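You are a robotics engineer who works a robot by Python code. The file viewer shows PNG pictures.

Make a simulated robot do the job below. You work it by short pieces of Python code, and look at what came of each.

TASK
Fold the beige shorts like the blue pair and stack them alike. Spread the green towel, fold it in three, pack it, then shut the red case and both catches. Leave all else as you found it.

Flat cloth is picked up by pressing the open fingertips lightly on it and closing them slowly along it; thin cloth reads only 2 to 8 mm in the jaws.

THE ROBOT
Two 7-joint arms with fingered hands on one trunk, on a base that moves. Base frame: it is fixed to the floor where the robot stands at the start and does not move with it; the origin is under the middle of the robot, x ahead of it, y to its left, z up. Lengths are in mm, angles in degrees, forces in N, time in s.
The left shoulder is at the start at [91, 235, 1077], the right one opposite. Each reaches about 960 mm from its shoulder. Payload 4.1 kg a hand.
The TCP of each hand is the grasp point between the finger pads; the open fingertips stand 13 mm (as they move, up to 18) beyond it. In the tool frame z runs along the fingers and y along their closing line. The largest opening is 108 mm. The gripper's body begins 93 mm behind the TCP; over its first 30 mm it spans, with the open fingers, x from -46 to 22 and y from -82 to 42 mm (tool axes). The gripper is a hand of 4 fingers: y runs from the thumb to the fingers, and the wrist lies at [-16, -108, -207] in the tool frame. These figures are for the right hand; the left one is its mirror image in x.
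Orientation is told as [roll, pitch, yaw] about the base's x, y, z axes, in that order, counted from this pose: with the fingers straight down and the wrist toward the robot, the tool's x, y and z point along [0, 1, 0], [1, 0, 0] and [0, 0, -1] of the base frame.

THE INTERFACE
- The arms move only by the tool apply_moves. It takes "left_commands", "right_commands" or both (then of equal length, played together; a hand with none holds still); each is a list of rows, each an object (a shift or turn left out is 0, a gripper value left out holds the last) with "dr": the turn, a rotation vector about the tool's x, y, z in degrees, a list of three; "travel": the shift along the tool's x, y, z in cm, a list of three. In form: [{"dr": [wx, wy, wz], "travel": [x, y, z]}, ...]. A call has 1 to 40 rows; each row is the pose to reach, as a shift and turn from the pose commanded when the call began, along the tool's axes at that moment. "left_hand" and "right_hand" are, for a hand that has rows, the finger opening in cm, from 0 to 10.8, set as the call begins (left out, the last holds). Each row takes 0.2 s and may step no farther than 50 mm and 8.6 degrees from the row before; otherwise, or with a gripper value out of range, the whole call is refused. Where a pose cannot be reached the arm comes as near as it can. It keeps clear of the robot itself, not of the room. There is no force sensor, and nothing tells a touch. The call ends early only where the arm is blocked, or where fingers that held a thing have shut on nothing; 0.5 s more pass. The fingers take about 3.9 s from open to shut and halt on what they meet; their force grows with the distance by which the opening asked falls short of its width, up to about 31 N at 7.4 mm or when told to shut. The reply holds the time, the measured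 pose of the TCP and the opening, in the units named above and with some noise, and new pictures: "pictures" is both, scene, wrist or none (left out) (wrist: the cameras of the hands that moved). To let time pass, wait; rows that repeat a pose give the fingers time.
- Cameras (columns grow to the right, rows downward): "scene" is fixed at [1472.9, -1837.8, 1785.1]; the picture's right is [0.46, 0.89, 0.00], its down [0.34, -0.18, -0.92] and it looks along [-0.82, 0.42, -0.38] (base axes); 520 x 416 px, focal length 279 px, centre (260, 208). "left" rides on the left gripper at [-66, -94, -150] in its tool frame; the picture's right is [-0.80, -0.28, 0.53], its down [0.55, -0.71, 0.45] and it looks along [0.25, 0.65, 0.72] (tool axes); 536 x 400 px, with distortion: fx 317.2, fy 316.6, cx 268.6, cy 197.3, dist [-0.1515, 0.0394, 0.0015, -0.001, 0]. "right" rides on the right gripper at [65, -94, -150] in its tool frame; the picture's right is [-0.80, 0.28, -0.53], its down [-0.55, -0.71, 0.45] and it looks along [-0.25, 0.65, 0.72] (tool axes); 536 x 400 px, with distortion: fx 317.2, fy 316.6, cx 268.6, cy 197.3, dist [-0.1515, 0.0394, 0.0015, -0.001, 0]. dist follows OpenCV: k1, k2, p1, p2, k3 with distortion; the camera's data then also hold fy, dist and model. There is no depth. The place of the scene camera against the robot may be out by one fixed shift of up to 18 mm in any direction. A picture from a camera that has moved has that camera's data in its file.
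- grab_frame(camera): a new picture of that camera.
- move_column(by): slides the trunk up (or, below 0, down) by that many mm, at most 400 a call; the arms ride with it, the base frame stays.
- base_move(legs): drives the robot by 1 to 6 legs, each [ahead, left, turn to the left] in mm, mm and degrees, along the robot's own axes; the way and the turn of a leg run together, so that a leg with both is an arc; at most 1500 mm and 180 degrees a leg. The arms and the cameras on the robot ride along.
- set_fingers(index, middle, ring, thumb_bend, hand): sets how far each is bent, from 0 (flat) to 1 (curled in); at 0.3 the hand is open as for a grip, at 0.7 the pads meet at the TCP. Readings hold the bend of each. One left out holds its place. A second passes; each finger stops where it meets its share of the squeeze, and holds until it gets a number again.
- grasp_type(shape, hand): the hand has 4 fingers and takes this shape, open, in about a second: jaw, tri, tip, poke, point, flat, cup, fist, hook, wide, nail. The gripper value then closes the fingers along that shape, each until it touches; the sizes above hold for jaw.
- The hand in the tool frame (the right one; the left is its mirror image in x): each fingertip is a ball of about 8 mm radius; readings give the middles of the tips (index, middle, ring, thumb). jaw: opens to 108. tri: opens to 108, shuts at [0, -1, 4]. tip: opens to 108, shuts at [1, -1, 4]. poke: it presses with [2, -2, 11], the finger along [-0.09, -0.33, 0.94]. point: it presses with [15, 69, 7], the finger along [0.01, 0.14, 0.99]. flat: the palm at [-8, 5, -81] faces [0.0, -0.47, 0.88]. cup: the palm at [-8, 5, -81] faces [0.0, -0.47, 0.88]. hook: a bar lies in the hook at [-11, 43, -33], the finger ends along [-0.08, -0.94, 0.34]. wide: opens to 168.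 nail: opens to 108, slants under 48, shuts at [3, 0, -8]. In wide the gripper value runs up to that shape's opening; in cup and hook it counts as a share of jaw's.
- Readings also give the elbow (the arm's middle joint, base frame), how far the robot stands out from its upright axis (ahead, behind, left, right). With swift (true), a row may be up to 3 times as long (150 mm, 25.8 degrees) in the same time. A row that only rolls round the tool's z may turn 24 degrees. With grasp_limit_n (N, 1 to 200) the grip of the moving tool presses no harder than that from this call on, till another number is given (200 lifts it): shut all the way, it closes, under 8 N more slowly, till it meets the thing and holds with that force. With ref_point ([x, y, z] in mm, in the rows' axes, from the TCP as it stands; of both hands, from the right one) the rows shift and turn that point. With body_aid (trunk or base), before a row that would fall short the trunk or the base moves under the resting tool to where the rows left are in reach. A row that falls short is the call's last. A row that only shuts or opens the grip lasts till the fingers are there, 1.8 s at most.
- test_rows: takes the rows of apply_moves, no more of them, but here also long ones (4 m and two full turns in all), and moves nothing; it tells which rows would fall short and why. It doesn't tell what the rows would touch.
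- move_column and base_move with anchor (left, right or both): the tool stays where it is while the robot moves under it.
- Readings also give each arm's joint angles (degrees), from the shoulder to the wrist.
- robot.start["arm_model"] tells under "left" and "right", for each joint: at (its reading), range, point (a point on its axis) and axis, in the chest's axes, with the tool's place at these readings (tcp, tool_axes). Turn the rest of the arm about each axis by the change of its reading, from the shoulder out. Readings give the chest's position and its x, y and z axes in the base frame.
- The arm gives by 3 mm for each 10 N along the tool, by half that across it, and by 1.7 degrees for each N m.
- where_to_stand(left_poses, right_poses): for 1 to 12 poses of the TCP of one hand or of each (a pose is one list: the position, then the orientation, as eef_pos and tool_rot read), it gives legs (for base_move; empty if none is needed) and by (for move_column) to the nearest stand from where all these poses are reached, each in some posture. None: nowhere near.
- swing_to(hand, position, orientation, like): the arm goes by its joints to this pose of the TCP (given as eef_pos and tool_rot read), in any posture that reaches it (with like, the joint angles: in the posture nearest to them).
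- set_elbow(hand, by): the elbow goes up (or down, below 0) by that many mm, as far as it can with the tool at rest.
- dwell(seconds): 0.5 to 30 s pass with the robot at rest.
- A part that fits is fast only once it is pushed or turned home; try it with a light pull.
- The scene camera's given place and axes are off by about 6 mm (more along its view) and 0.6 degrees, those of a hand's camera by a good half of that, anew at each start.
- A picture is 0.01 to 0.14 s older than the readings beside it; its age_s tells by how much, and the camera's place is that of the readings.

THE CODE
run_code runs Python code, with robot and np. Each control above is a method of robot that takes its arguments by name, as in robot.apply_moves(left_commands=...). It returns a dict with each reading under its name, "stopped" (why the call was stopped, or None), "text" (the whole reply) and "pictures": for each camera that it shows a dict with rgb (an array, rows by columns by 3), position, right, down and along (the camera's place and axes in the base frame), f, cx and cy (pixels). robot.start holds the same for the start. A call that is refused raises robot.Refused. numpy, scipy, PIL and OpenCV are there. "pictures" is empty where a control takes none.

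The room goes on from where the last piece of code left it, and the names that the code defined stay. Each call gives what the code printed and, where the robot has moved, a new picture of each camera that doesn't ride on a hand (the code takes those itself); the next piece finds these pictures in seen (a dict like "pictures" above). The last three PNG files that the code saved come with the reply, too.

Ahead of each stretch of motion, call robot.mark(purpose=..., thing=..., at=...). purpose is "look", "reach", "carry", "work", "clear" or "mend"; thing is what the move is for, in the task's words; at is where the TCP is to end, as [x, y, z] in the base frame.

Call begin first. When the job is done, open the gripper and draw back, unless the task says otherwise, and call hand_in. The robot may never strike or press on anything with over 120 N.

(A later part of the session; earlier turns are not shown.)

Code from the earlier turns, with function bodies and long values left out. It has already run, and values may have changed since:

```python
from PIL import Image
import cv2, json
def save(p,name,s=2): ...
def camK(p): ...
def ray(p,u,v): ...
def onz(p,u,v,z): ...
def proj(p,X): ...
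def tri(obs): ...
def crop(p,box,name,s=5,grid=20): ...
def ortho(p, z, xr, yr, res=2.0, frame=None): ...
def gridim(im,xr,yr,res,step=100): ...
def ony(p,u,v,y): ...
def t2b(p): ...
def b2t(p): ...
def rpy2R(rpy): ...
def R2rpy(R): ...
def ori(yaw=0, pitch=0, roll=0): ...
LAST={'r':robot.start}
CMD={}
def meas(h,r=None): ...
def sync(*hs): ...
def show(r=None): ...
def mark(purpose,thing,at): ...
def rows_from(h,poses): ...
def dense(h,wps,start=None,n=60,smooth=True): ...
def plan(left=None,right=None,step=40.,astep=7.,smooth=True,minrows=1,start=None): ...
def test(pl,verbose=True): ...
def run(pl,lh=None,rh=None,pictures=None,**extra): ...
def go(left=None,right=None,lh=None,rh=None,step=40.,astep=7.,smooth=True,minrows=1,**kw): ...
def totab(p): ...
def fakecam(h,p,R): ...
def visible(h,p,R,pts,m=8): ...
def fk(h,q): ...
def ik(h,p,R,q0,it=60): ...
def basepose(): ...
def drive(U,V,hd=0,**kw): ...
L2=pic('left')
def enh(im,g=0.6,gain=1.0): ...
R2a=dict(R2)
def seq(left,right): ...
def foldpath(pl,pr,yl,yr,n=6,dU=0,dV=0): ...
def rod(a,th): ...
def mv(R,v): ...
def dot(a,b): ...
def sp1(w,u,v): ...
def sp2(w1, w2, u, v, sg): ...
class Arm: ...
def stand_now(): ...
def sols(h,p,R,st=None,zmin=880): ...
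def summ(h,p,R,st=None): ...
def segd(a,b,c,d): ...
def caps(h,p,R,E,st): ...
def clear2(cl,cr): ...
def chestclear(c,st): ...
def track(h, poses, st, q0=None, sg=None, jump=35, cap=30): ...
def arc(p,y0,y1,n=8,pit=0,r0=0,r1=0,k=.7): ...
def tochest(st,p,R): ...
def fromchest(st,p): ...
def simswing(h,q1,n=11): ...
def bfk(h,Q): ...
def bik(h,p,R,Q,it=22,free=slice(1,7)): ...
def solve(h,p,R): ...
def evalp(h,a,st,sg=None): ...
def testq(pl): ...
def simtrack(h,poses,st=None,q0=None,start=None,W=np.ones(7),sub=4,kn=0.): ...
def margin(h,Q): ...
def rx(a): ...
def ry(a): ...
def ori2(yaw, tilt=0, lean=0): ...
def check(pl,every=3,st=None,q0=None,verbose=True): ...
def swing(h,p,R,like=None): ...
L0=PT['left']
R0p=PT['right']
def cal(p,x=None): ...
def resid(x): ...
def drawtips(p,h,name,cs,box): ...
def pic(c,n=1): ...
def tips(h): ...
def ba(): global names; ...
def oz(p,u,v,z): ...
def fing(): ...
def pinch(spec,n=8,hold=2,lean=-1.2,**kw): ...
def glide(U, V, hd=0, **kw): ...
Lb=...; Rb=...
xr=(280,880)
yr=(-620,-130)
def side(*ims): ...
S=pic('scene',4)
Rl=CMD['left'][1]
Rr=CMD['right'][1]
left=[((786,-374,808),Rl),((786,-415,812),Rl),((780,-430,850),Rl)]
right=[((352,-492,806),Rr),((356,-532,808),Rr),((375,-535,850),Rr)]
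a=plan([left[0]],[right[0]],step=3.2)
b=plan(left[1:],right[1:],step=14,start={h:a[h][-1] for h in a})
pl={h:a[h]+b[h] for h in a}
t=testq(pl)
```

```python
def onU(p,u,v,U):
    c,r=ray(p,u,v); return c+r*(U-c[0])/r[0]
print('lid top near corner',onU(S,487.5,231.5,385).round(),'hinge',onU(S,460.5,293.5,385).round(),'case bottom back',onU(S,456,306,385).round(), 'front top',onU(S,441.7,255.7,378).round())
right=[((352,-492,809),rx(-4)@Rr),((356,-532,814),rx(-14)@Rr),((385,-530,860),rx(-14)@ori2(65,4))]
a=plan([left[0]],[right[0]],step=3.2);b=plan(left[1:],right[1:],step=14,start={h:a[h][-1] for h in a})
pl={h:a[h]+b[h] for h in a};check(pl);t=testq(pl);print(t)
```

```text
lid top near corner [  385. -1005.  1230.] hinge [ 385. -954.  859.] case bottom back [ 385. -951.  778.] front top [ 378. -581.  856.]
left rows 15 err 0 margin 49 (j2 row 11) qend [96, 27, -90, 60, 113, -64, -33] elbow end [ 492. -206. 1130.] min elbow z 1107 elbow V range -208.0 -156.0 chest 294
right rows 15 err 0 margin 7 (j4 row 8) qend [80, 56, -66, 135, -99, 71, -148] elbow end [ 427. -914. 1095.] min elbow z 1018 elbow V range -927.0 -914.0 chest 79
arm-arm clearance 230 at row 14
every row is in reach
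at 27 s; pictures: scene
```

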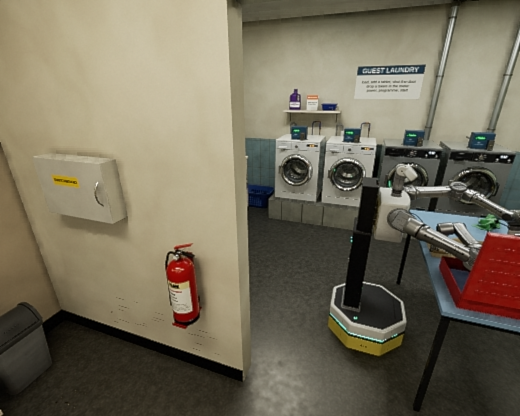

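```python
right=[((352,-492,809),rx(-5)@Rr),((356,-530,815),rx(-16)@Rr),((385,-525,860),rx(-16)@ori2(65,4))]
a=plan([left[0]],[right[0]],step=3.2);b=plan(left[1:],right[1:],step=14,start={h:a[h][-1] for h in a})
pl={h:a[h]+b[h] for h in a};check(pl)
mark('clear','beige shorts',(385,-525,860))
run(pl,lh=4.0,rh=4.0);show()
Lb=pic('left');Rb=pic('right');save(Lb,'l.png');save(Rb,'r.png')
```

```text
left rows 14 err 0 margin 49 (j2 row 10) qend [96, 27, -90, 60, 113, -64, -33] elbow end [ 492. -206. 1130.] min elbow z 1107 elbow V range -208.0 -156.0 chest 294
right rows 14 err 0 margin 7 (j4 row 8) qend [81, 54, -67, 134, -99, 73, -147] elbow end [ 436. -900. 1098.] min elbow z 1019 elbow V range -920.0 -900.0 chest 79
arm-arm clearance 223 at row 13
left [ 779.6 -430.8  850. ] [  3.5  18.5 -79.1] open 40.0 cmd [ 780. -430.  850.] q [97, 29, -90, 64, 112, -63, -31] elb [ 494. -197. 1137.]
right [ 385.5 -525.   859.7] [-2.9 14.3 64.2] open 41.5 cmd [ 385. -525.  860.] q [81, 53, -66, 135, -100, 74, -145] elb [ 442. -897. 1098.]
base [  22. -461.] 0.1 chest z 1056.8 t 30.8 stopped None
at 31 s; pictures: scene, l.png, r.png
```

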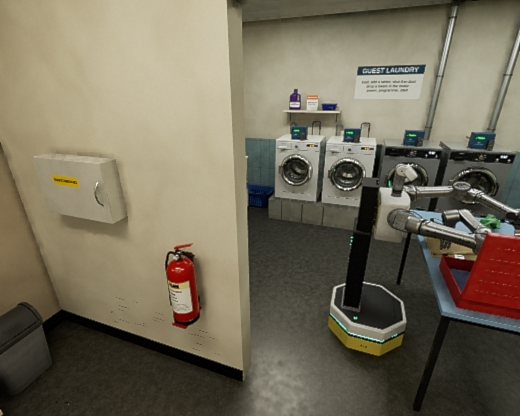

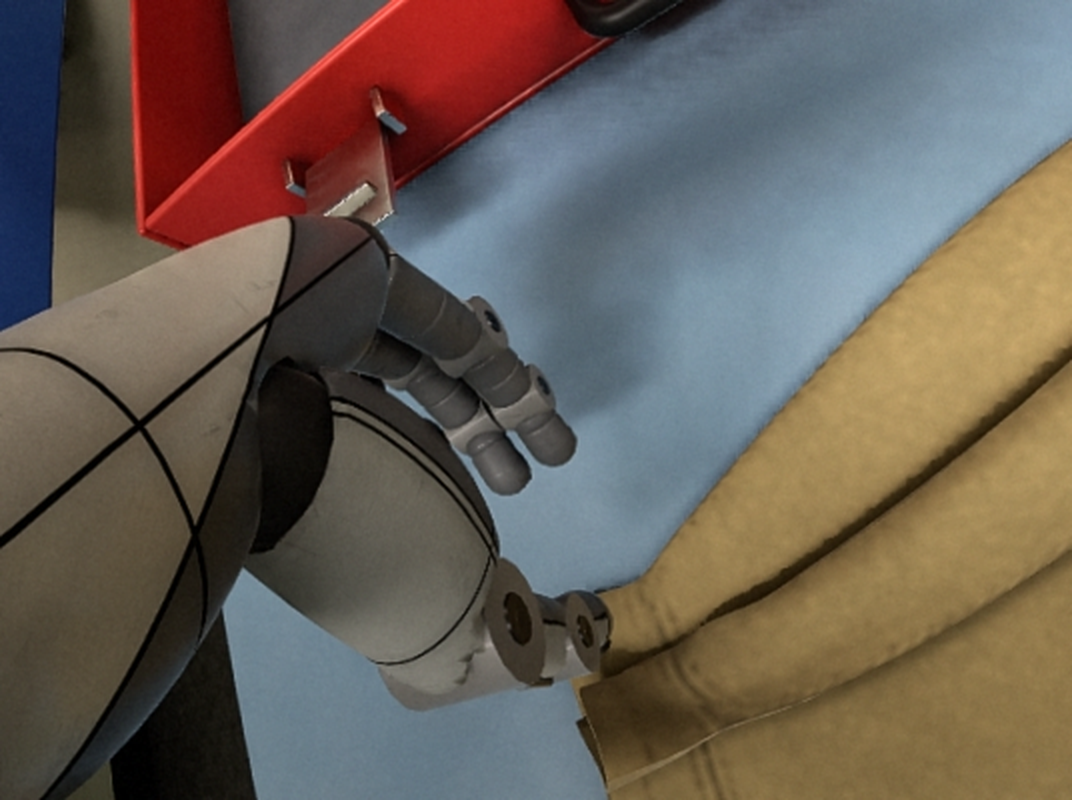

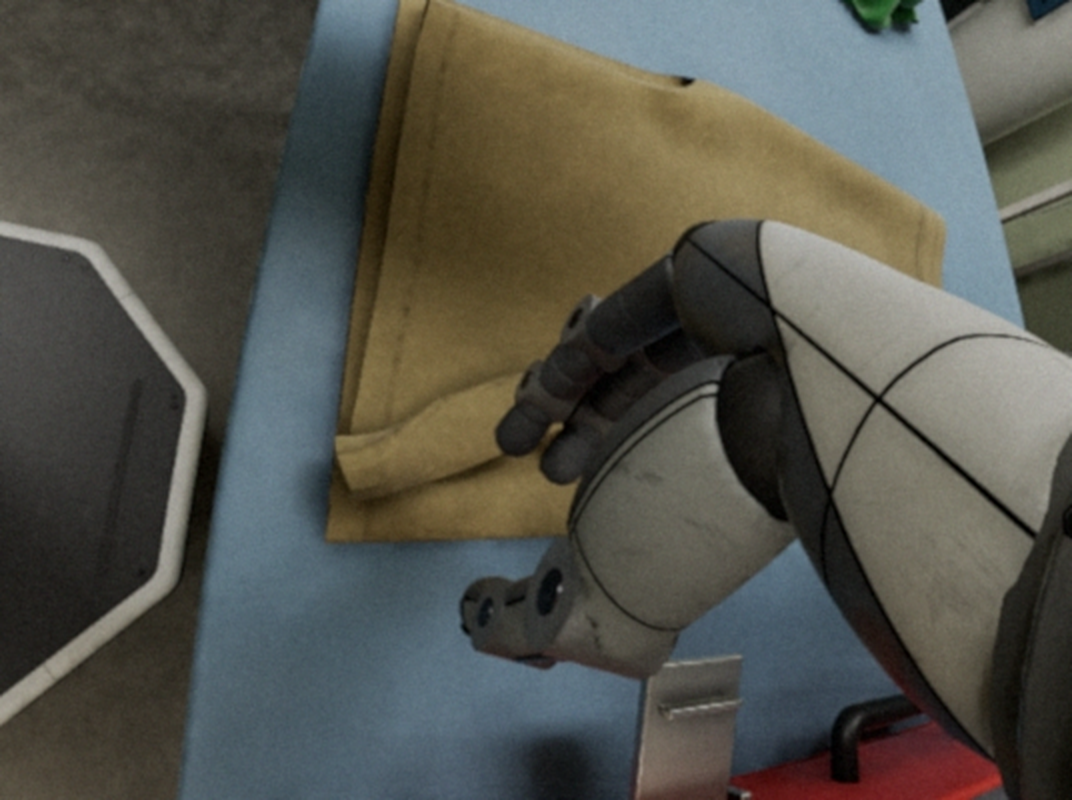

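```python
Lb=pic('left',3);Rb=pic('right',3)
xr=(300,860);yr=(-560,-180)
a=gridim(enh(ortho(Lb,788,xr,yr,.65),.8,1.2),xr,yr,.65,50);b=gridim(enh(ortho(Rb,788,xr,yr,.65),.8,1.5),xr,yr,.65,50)
side(a,b).save('o.png')
q=dict(Rb);q['rgb']=enh(Rb['rgb'],.8,1.6);crop(q,(150,160,300,290),'a.png',s=7)
q=dict(Lb);q['rgb']=enh(Lb['rgb'],.8,1.3);crop(q,(270,240,450,400),'b.png',s=6)
```

```text
at 31 s; pictures: o.png, a.png, b.png
```

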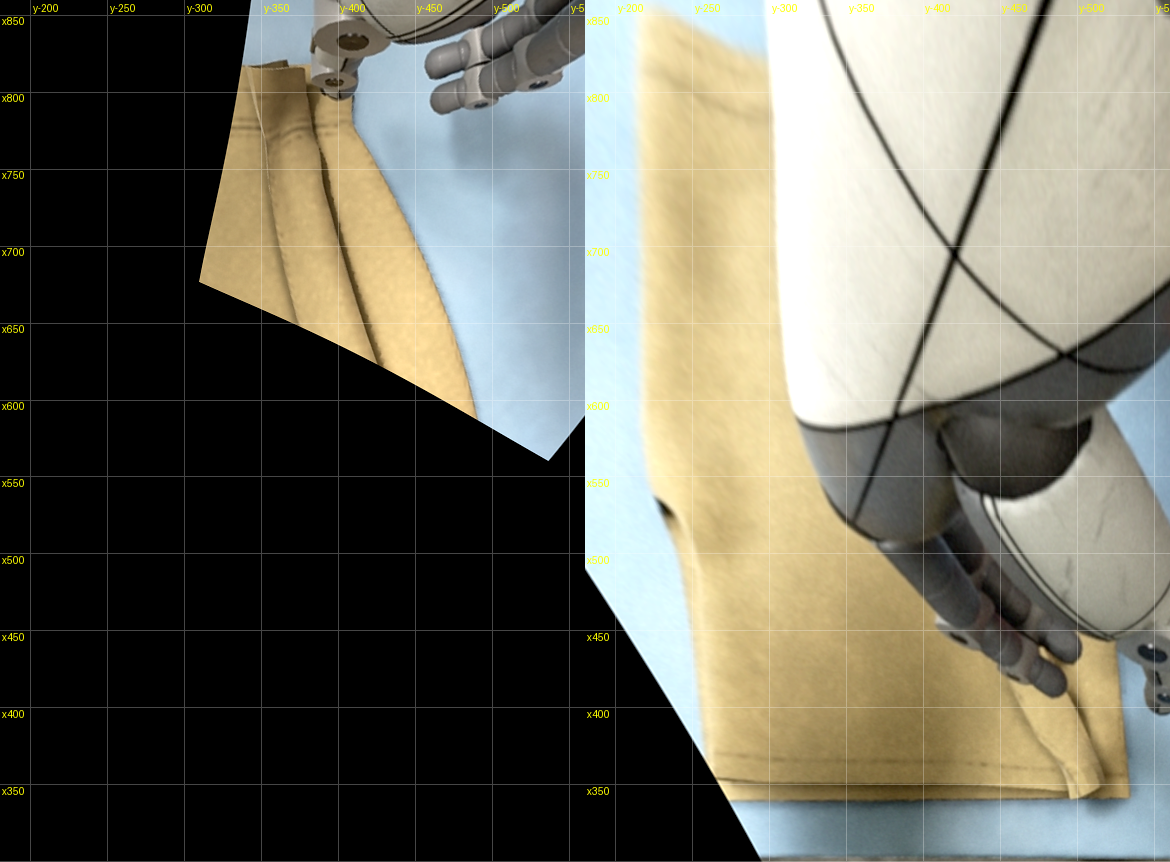

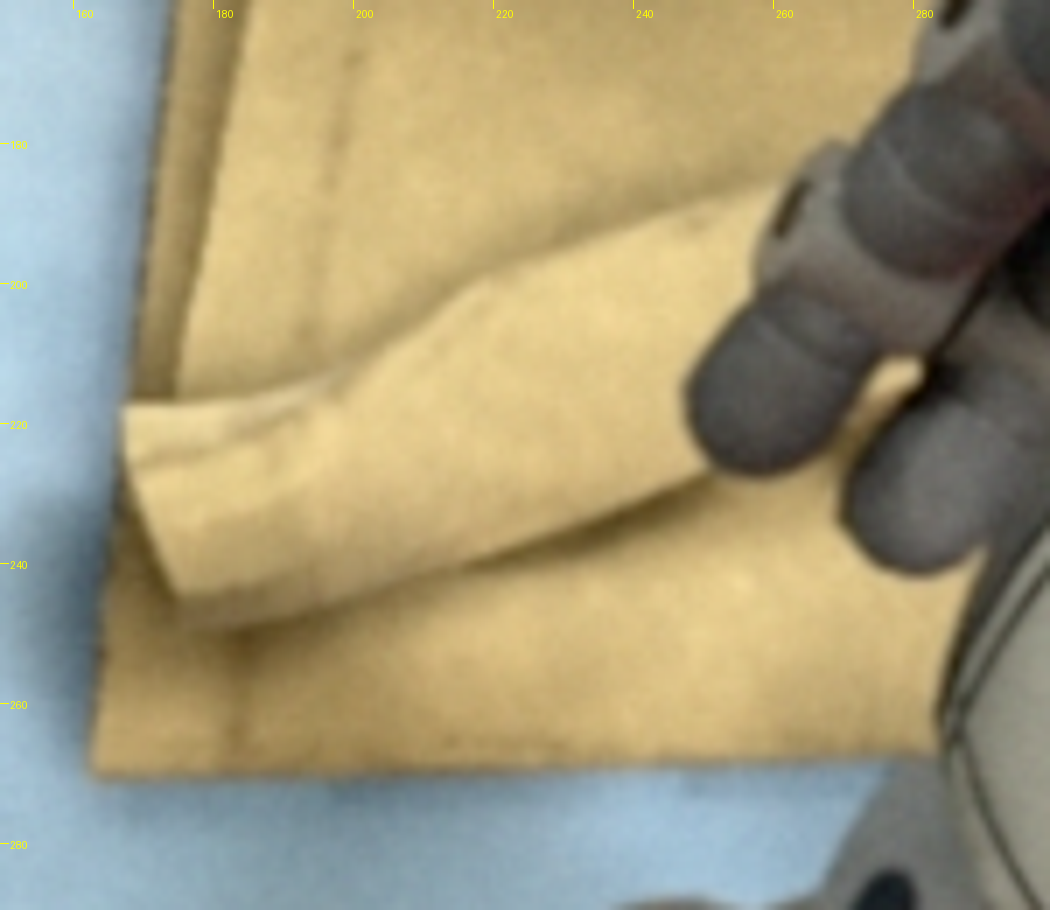

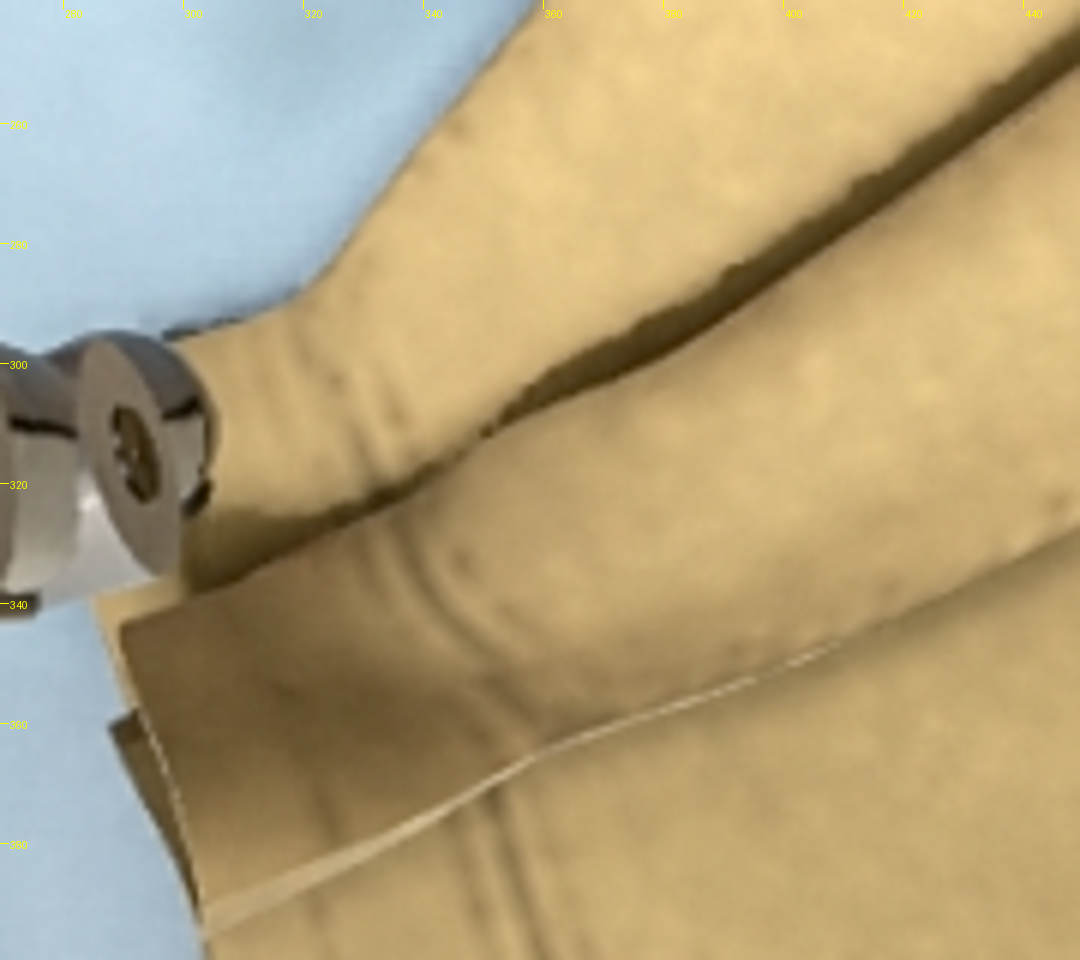

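```python
def tipoff(h,R,idx=(0,1)):
    T=np.array(LAST['r'][h+'_fingertips'])@R.T
    o=T[list(idx)].mean(0); o[2]=T[:,2].min(); return o,T
Rl=rx(18)@ori2(-72,-3);Rr=rx(-14)@ori2(70,0)
for h,R in(('left',Rl),('right',Rr)):
    for t in(-8,-4,0,4,8): print(h,t,tipoff(h,R@ry(t))[1][:,2].round(1))
```

```text
left -8 [-11.1 -13.7 -10.7   5.4]
left -4 [-11.6 -13.   -8.8   5.5]
left 0 [-12.2 -12.4  -6.9   5.6]
left 4 [-12.6 -11.7  -5.    5.7]
left 8 [-13.1 -11.   -3.1   5.8]
right -8 [-11.5  -7.8  -0.8   3.9]
right -4 [-10.9  -8.5  -2.7   3.7]
right 0 [-10.3  -9.1  -4.6   3.5]
right 4 [-9.7 -9.7 -6.4  3.3]
right 8 [ -9.1 -10.3  -8.3   3.2]
at 31 s; pictures: none, as the robot has not moved
```

```python
Rl=rx(18)@ori2(-72,-3);Rr=rx(-14)@ori2(70,5)
ol=tipoff('left',Rl)[0];orr=tipoff('right',Rr)[0]
Lp=lambda *p:(np.array(p)-ol,Rl);Rp=lambda *p:(np.array(p)-orr,Rr)
a=plan([Lp(715,-370,835),Lp(678,-338,812),Lp(680,-345,795.5)],[Rp(445,-440,838),Rp(482,-398,812),Rp(484,-404,795.5)],step=25)
b=plan([Lp(720,-478,793.5),Lp(722,-490,825)],[Rp(515,-528,793.5),Rp(517,-534,825)],step=12,start={h:a[h][-1] for h in a},smooth=False)
pl={h:a[h]+b[h] for h in a};check(pl);t=testq(pl);print(t);print(pl['right'][-4][0],pl['left'][-4][0])
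```

```text
left rows 23 err 0 margin 42 (j4 row 6) qend [99, 33, -95, 83, 106, -53, -7] elbow end [ 485. -175. 1155.] min elbow z 1139 elbow V range -175.0 -41.0 chest 298
right rows 23 err 33 margin 0 (j7 row 22) qend [82, 60, -80, 116, -94, 55, -172] elbow end [ 412. -932. 1109.] min elbow z 1042 elbow V range -932.0 -816.0 chest 111
arm-arm clearance 78 at row 22
right hand would fall short: row 17, 18, 19, 20, 21, 22, 23 (row 17: joint 7 at its end (1 is at the shoulder); short by 4.0 mm and 0.0 degrees; another posture of the arm reaches the last pose; with body_aid the robot looks for a place from which the rows are in reach)
[ 505.65256647 -551.93187656  803.37182574] [ 710.32620631 -453.79041593  805.86707912]
at 31 s; pictures: scene
```

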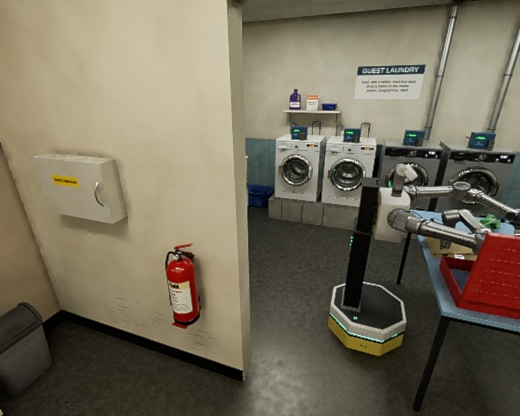

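```python
Rr=rx(-12)@ori2(25,0,4)
for t in(-8,-4,0,4,8,12,16): print(t,tipoff('right',Rr@ry(t))[1][:,2].round(1))
Rr=Rr@ry(10)
orr=tipoff('right',Rr)[0];print(R2rpy(Rr))
a=plan([Lp(740,-370,835),Lp(703,-332,812),Lp(705,-338,795.5)],[Rp(465,-440,838),Rp(512,-390,812),Rp(514,-396,795.5)],step=25)
b=plan([Lp(738,-458,793.5),Lp(740,-468,825)],[Rp(545,-512,793.5),Rp(547,-516,825)],step=12,start={h:a[h][-1] for h in a},smooth=False)
pl={h:a[h]+b[h] for h in a};check(pl);t=testq(pl);print(t);print(pl['right'][-4][0],pl['left'][-4][0],tipoff('right',Rr)[1])
```

```text
-8 [-10.4  -4.9   4.1   2.1]
-4 [-9.9 -5.5  2.2  1.9]
0 [-9.3 -6.1  0.4  1.7]
4 [-8.8 -6.8 -1.5  1.5]
8 [-8.2 -7.4 -3.4  1.3]
12 [-7.6 -8.  -5.3  1.2]
16 [-6.9 -8.6 -7.2  1. ]
[-0.99737638  8.96814809 23.75314954]
left rows 24 err 0 margin 48 (j4 row 8) qend [98, 34, -94, 79, 108, -54, -12] elbow end [ 485. -168. 1149.] min elbow z 1134 elbow V range -186.0 -50.0 chest 298
right rows 24 err 0 margin 11 (j4 row 0) qend [79, 53, -70, 119, -113, 76, -119] elbow end [ 438. -899. 1084.] min elbow z 1054 elbow V range -899.0 -769.0 chest 104
arm-arm clearance 87 at row 23
every row is in reach
[ 520.19668522 -522.21605219  801.3759886 ] [ 728.37411804 -433.89524525  805.86653921] [[ 20.60071235  18.72154836  -7.86538478]
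 [ 28.67719859   2.94059991  -7.71693936]
 [ 36.47155999 -14.21831429  -4.38233389]
 [-25.46330289 -13.78103619   1.25429162]]
at 31 s; pictures: scene
```

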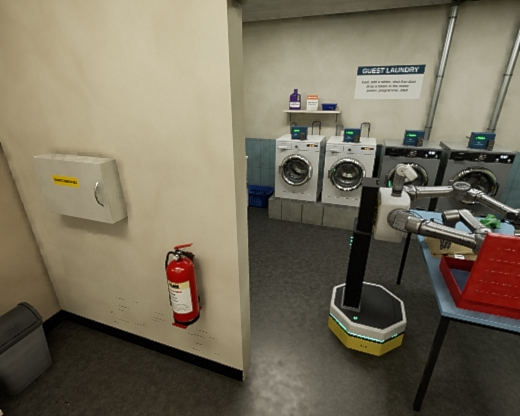

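```python
mark('mend','beige shorts',pl['right'][-1][0])
run(pl);show()
Lb=pic('left',2);Rb=pic('right',2);save(Lb,'l.png');save(Rb,'r.png')
a=gridim(enh(ortho(Lb,786,xr,yr,.65),.8,1.2),xr,yr,.65,50);b=gridim(enh(ortho(Rb,786,xr,yr,.65),.8,1.5),xr,yr,.65,50)
side(a,b).save('o.png')
```

```text
left [ 729.9 -444.5  837.6] [  2.7  17.1 -71.2] open 40.0 cmd [ 730.5 -444.5  837.4] q [98, 35, -94, 82, 106, -54, -10] elb [ 485. -161. 1155.]
right [ 522.4 -527.1  833.1] [-1.   8.8 23.6] open 41.5 cmd [ 522.4 -526.8  832.9] q [80, 53, -70, 120, -114, 76, -118] elb [ 440. -899. 1088.]
base [  22. -461.] 0.1 chest z 1057.4 t 36.1 stopped None
at 36 s; pictures: scene, l.png, r.png, o.png
```

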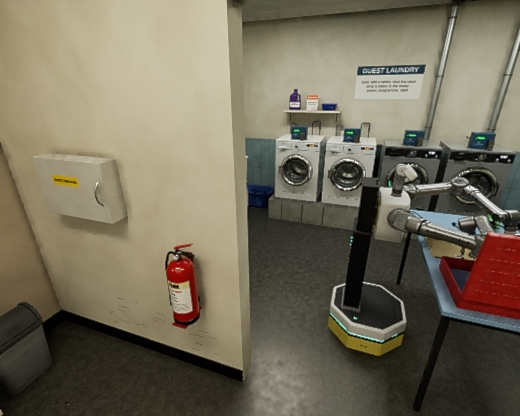

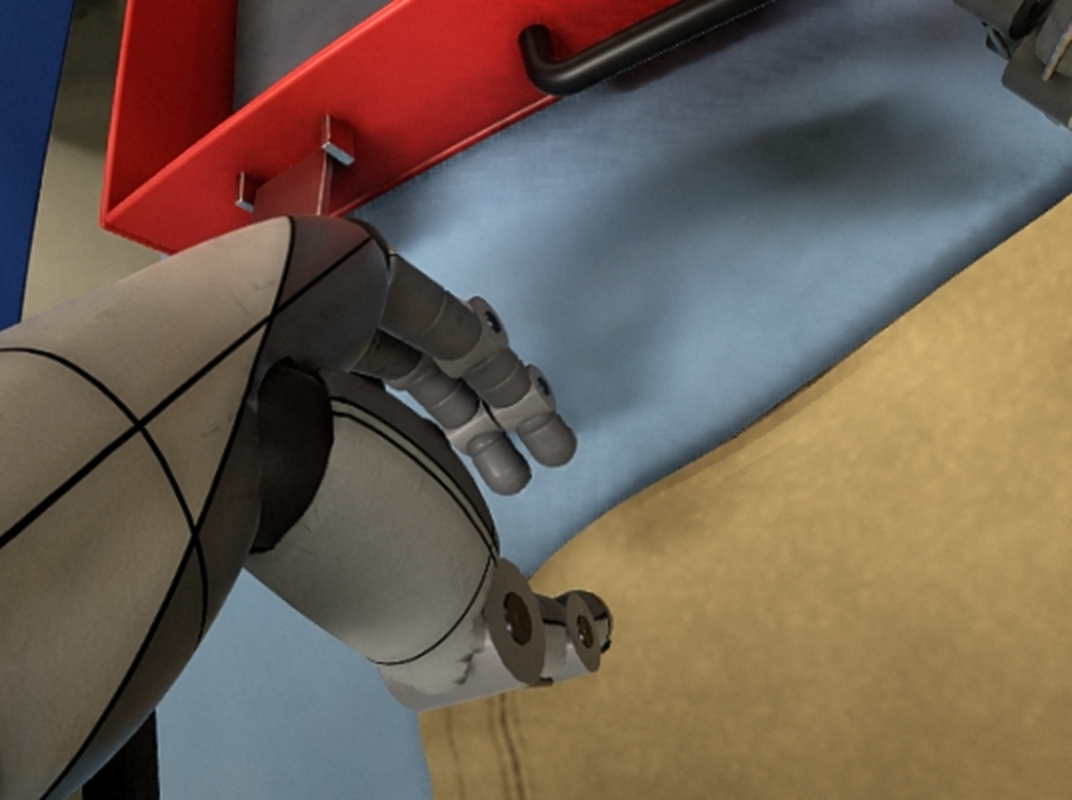

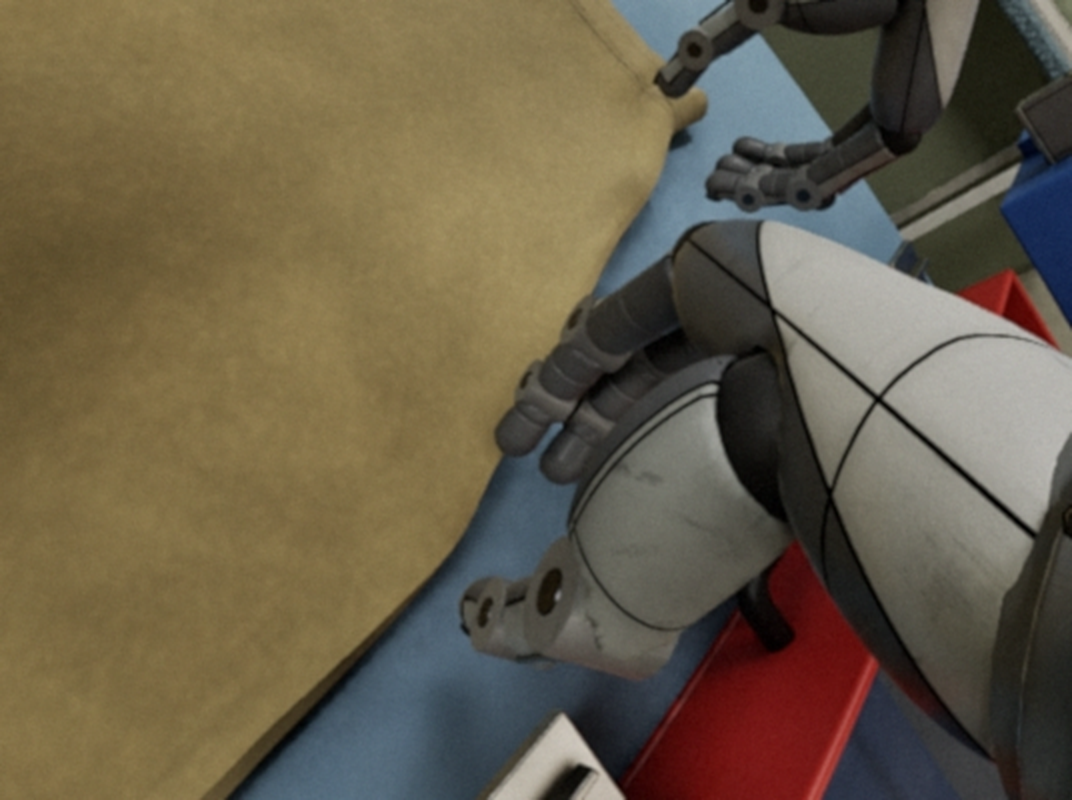

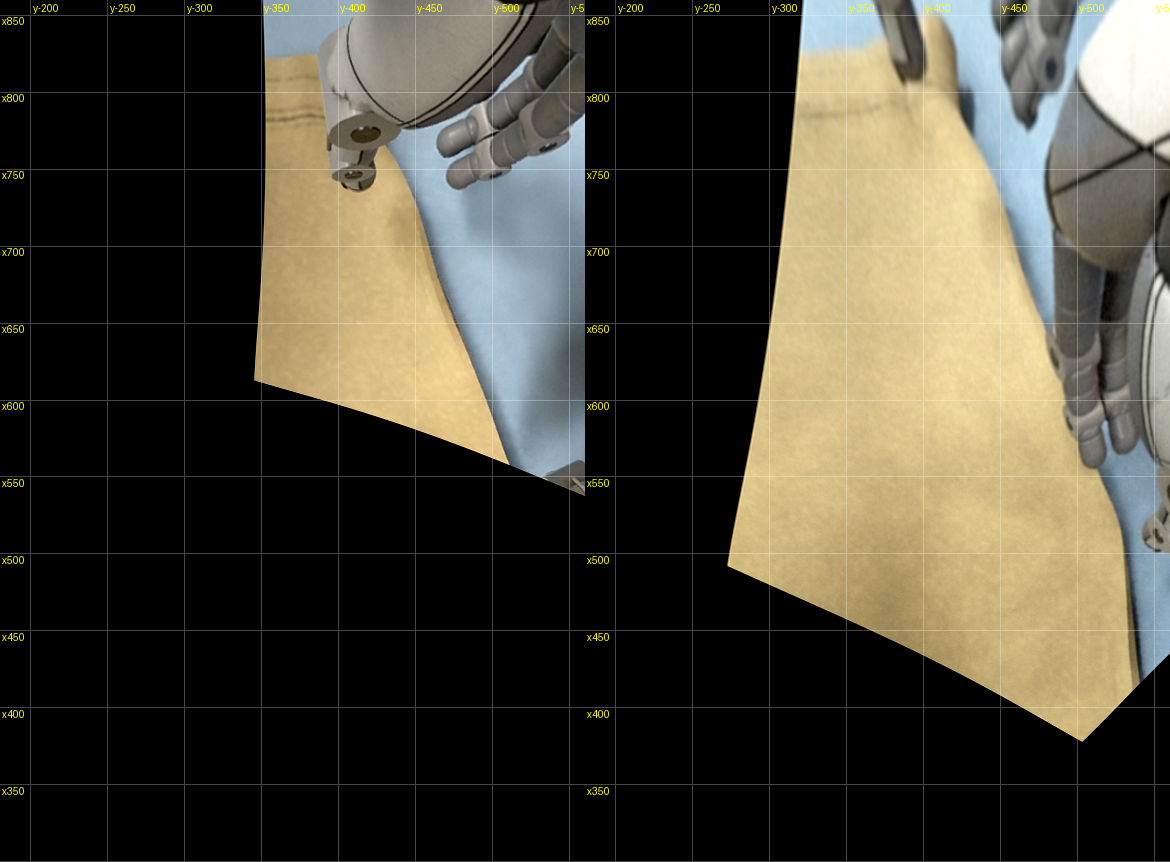

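```python
pl=plan([((730,-400,890),ori(-50)),((715,-270,950),ori(-10))],[((545,-520,890),ori(12)),((590,-490,950),ori(0))],step=45,astep=8);check(pl);t=testq(pl);print(t)
if t.startswith('every'):
    mark('reach','beige shorts',(590,-490,950))
    run(pl,lh=6.0,rh=6.0);show()
    Lb=pic('left',2);Rb=pic('right',2);save(Lb,'l.png');save(Rb,'r.png')
    xr=(300,880);yr=(-580,-160)
    a=gridim(enh(ortho(Lb,785,xr,yr,.7),.8,1.2),xr,yr,.7,50);b=gridim(enh(ortho(Rb,785,xr,yr,.7),.8,1.3),xr,yr,.7,50)
    side(a,b).save('o.png')
```

```text
left rows 9 err 0 margin 31 (j4 row 8) qend [107, 66, -105, 113, 71, -50, 70] elbow end [ 377.    6. 1229.] min elbow z 1160 elbow V range -139.0 6.0 chest 306
right rows 9 err 0 margin 23 (j4 row 2) qend [92, 46, -65, 108, -114, 91, -100] elbow end [ 461. -838. 1151.] min elbow z 1095 elbow V range -898.0 -838.0 chest 224
arm-arm clearance 89 at row 0
every row is in reach
left [ 713.6 -269.1  949.9] [ -0.1  -0.2 -10.1] open 58.1 cmd [ 715. -270.  950.] q [108, 67, -107, 115, 69, -49, 72] elb [ 374.    8. 1238.]
right [ 590.3 -489.7  950.6] [0.1 0.  0.1] open 59.3 cmd [ 590. -490.  950.] q [92, 46, -65, 110, -114, 91, -99] elb [ 463. -839. 1154.]
base [  22. -461.] 0.1 chest z 1058.0 t 39.0 stopped None
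at 39 s; pictures: scene, l.png, r.png, o.png
```

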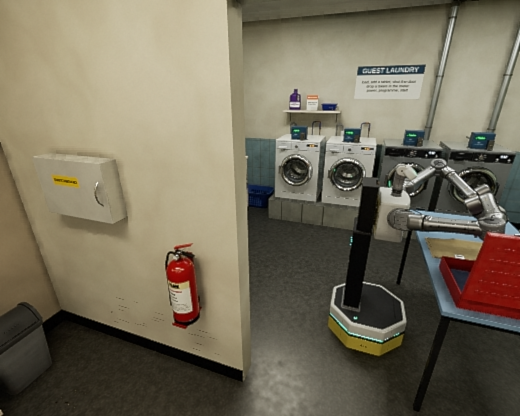

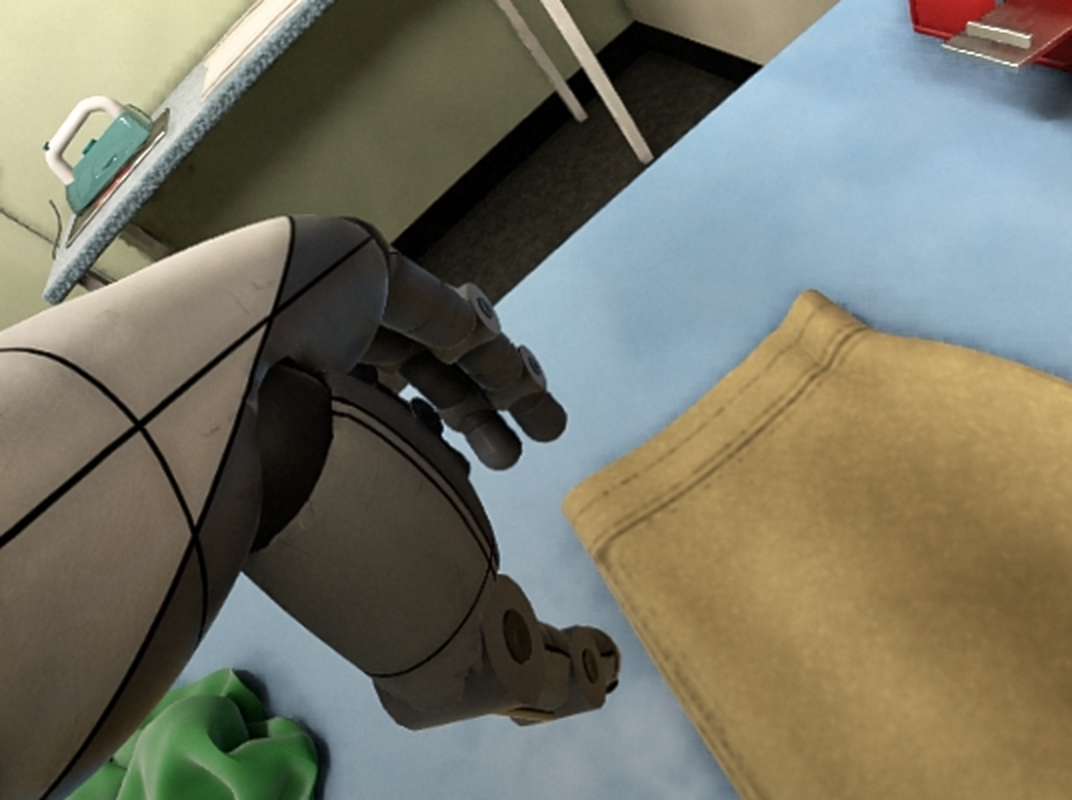

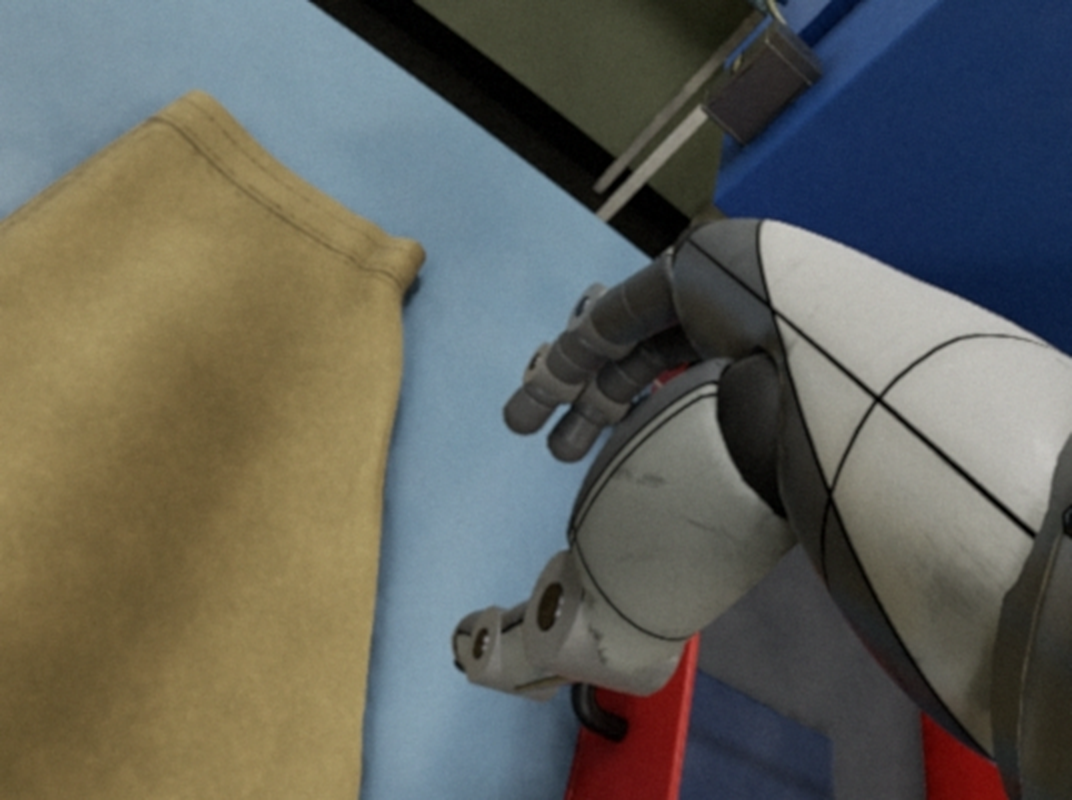

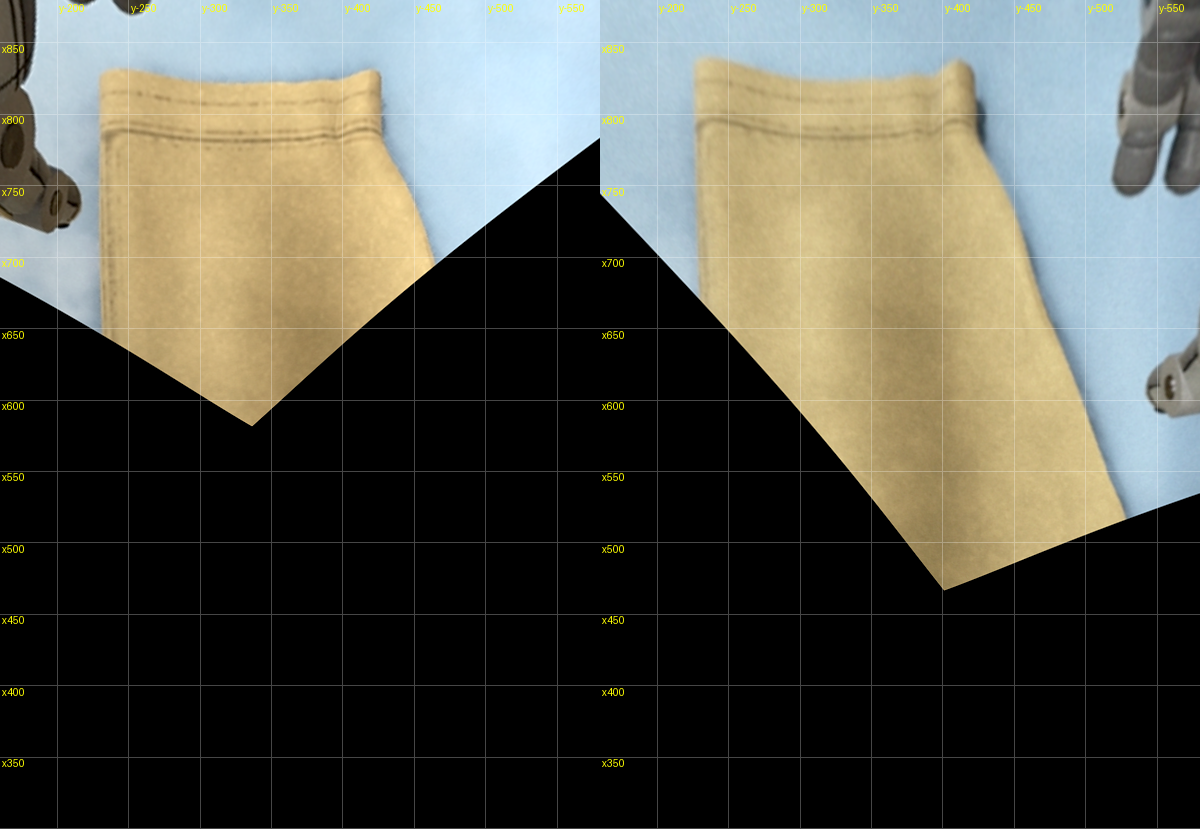

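```python
q=dict(Lb);q['rgb']=enh(Lb['rgb'],.9,1.2);crop(q,(360,125,470,205),'a.png',s=9)
q=dict(Rb);q['rgb']=enh(Rb['rgb'],.8,1.5);crop(q,(150,100,250,260),'b.png',s=7)
R2c=cal(dict(R2a,h='right'));R0c=cal(R0p)
xr2=(340,720);yr2=(-1020,-610)
gridim(enh(ortho(R2c,795,xr2,yr2,.45),.6,2.0),xr2,yr2,.45,50).save('o.png')
print('hump top',tri([(Lb,808/2,289/2),(Rb,415/2,241/2)]),'fold end',tri([(Lb,563/2,503/2),(Rb,195/2,90/2)]))
for nm,a,b in(('blue waist corner',(164,131),(216,30)),('blue hem',(226,161),(259,60))): print(nm,tri([(R2c,*a),(R0c,*b)]))
print('floor far-back corner',[onz(R2c,196,17,z).round() for z in(780,785,790)])
print('back wall top',[onz(R2c,u/2,v/2,863).round() for u,v in((422,0),(512,240),(580,400))])
print('near wall top',[onz(R2c,u/2,v/2,863).round() for u,v in((122,706),(555,543))], onz(R0c,340,117,863).round())
```

```text
hump top (array([ 807.06298791, -411.80588233,  815.06123398]), [2.0033746680208986, 2.0033746680208173]) fold end (array([ 817.17993015, -237.42265694,  801.52222209]), [0.820943134420476, 0.8209431344204461])
blue waist corner (array([ 657.62542905, -847.71779224,  797.88949944]), [3.1425466252754424, 3.1425466252753065])
blue hem (array([ 591.39335433, -946.8000913 ,  793.51344492]), [5.452231355960485, 5.452231355960636])
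floor far-back corner [array([ 955., -991.,  780.]), array([ 950., -988.,  785.]), array([ 944., -985.,  790.])]
back wall top [array([ 918., -987.,  863.]), array([ 633., -996.,  863.]), array([  479., -1009.,   863.])]
near wall top [array([ 365., -645.,  863.]), array([ 374., -942.,  863.])] [  380. -1021.   863.]
at 39 s; pictures: a.png, b.png, o.png
```

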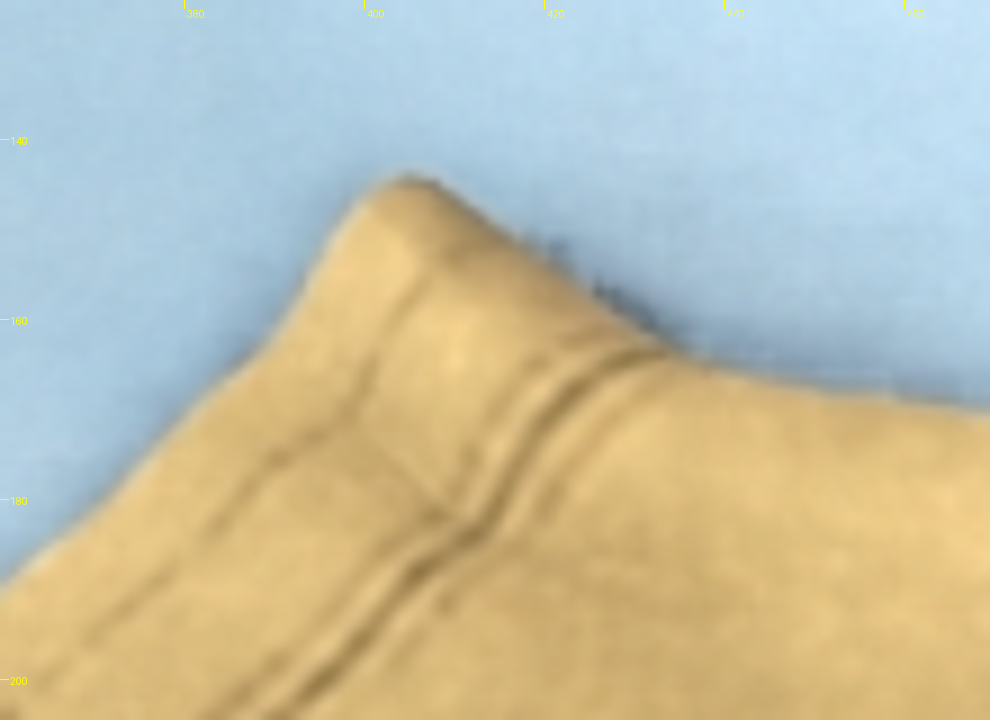

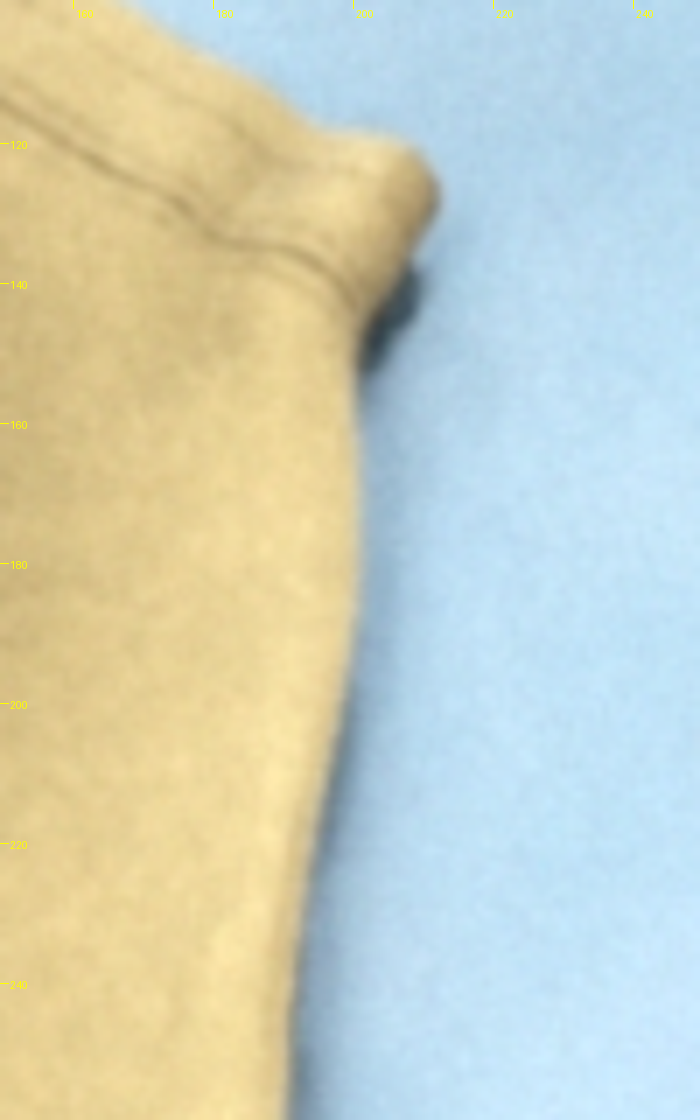

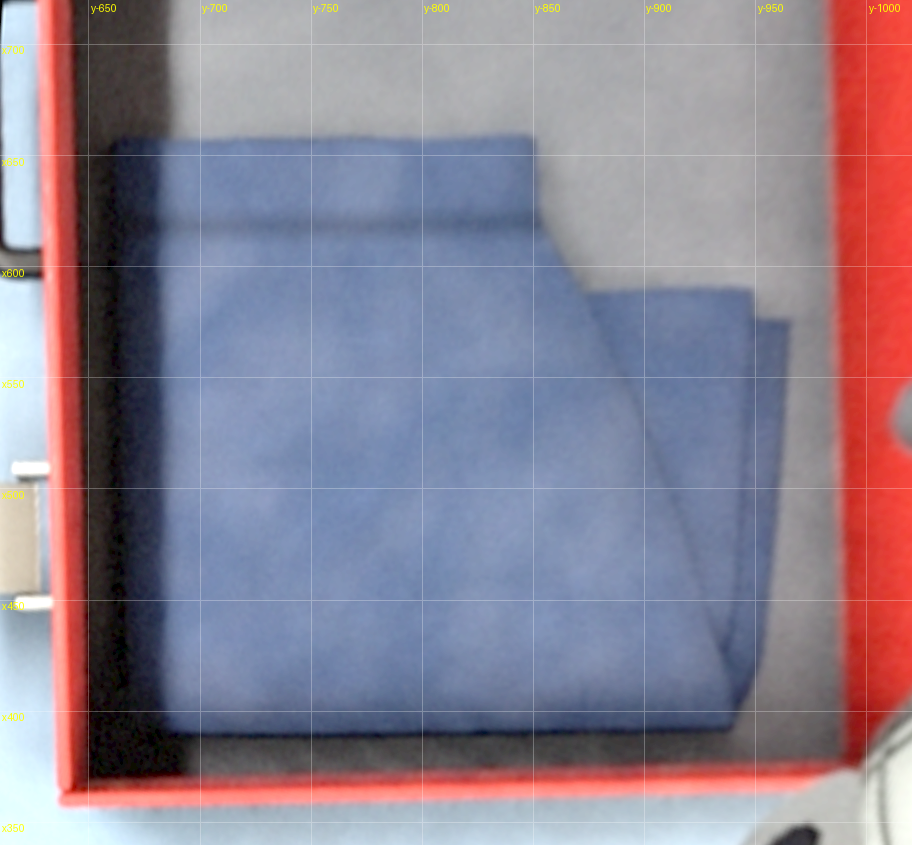

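```python
xr=(300,880);yr=(-580,130);res_=.7
o0=ortho(cal(L2),782,xr,yr,res_)
def beige(im): 
    f=im.astype(int); return ((f[...,0]-f[...,2])>35)&(f[...,0]>f[...,1])
m0=beige(o0).astype(np.uint8)
cs=max(cv2.findContours(m0,cv2.RETR_EXTERNAL,cv2.CHAIN_APPROX_NONE)[0],key=len)[:,0]
OUT0=np.stack([xr[1]-cs[:,1]*res_,yr[1]-cs[:,0]*res_],1)
def overlay(im,xr,yr,res,pts,col=(255,0,0)):
    im=im.copy()
    for u,v in pts[::3]:
        r=int(round((xr[1]-u)/res));c=int(round((yr[1]-v)/res))
        if 0<=r<im.shape[0] and 0<=c<im.shape[1]: im[r,c]=col
    return im
yr=(-580,-160)
a=gridim(overlay(ortho(Lb,785,xr,yr,.7),xr,yr,.7,OUT0),xr,yr,.7,50);b=gridim(overlay(enh(ortho(Rb,785,xr,yr,.7),.9,1.2),xr,yr,.7,OUT0),xr,yr,.7,50)
side(a,b).save('o.png')
for U in(800,750,700,650,600,550,520,480,420,350):
    k=np.abs(OUT0[:,0]-U)<1; print(U,OUT0[k,1].min().round(),OUT0[k,1].max().round())
```

```text
800 -417.0 -21.0
750 -436.0 0.0
700 -461.0 26.0
650 -481.0 45.0
600 -495.0 61.0
550 -503.0 69.0
520 -513.0 80.0
480 -522.0 89.0
420 -528.0 95.0
350 -536.0 100.0
at 39 s; pictures: o.png
```

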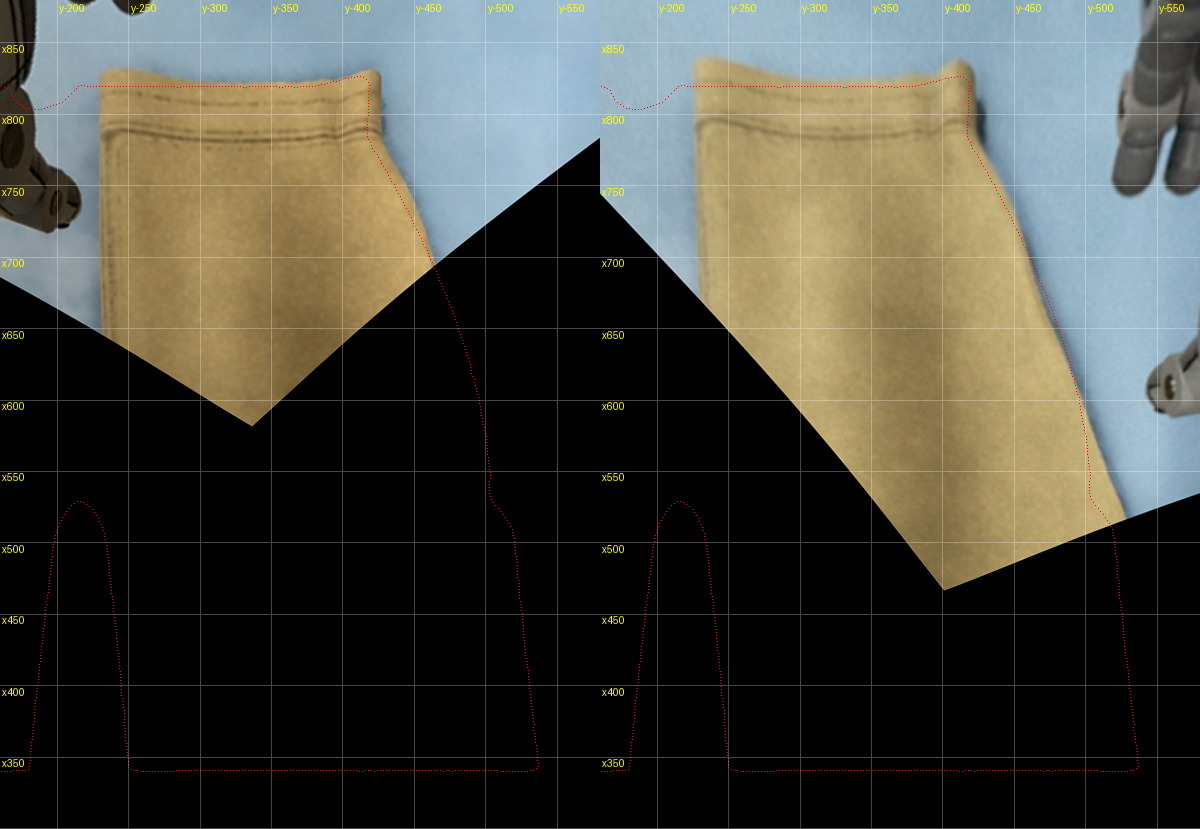

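```python
for uv in((690,226),(850,112),(993,2)): print('lid near edge outer',onU(R0c,uv[0]/2,uv[1]/2,378).round())
for uv in((700,212),(850,98),(965,2)): print('lid near edge inner',onU(R0c,uv[0]/2,uv[1]/2,382).round())
Sx=dict(S)
print('scene',[onU(S,u,v,U).round() for U in(392,) for u,v in((441.7,255.7),(460.5,293.5),(487.5,231.5),(456,306))])
q=dict(R2a);q['rgb']=enh(R2a['rgb'],.6,2.0);crop(q,(430,0,536,160),'a.png',s=6)
q=dict(R0p);q['rgb']=enh(np.asarray(R0p['rgb'],float),.7,1.3);crop(q,(230,0,536,160),'b.png',s=4)
q=dict(L0);crop(q,(440,20,536,110),'c.png',s=10)
```

```text
lid near edge outer [  378. -1018.   879.]
lid near edge outer [  378. -1058.  1058.]
lid near edge outer [  378. -1075.  1194.]
lid near edge inner [  382. -1017.   897.]
lid near edge inner [  382. -1045.  1067.]
lid near edge inner [  382. -1051.  1179.]
scene [array([ 392., -536.,  833.]), array([ 392., -936.,  847.]), array([ 392., -988., 1223.]), array([ 392., -934.,  765.])]
at 39 s; pictures: a.png, b.png, c.png
```

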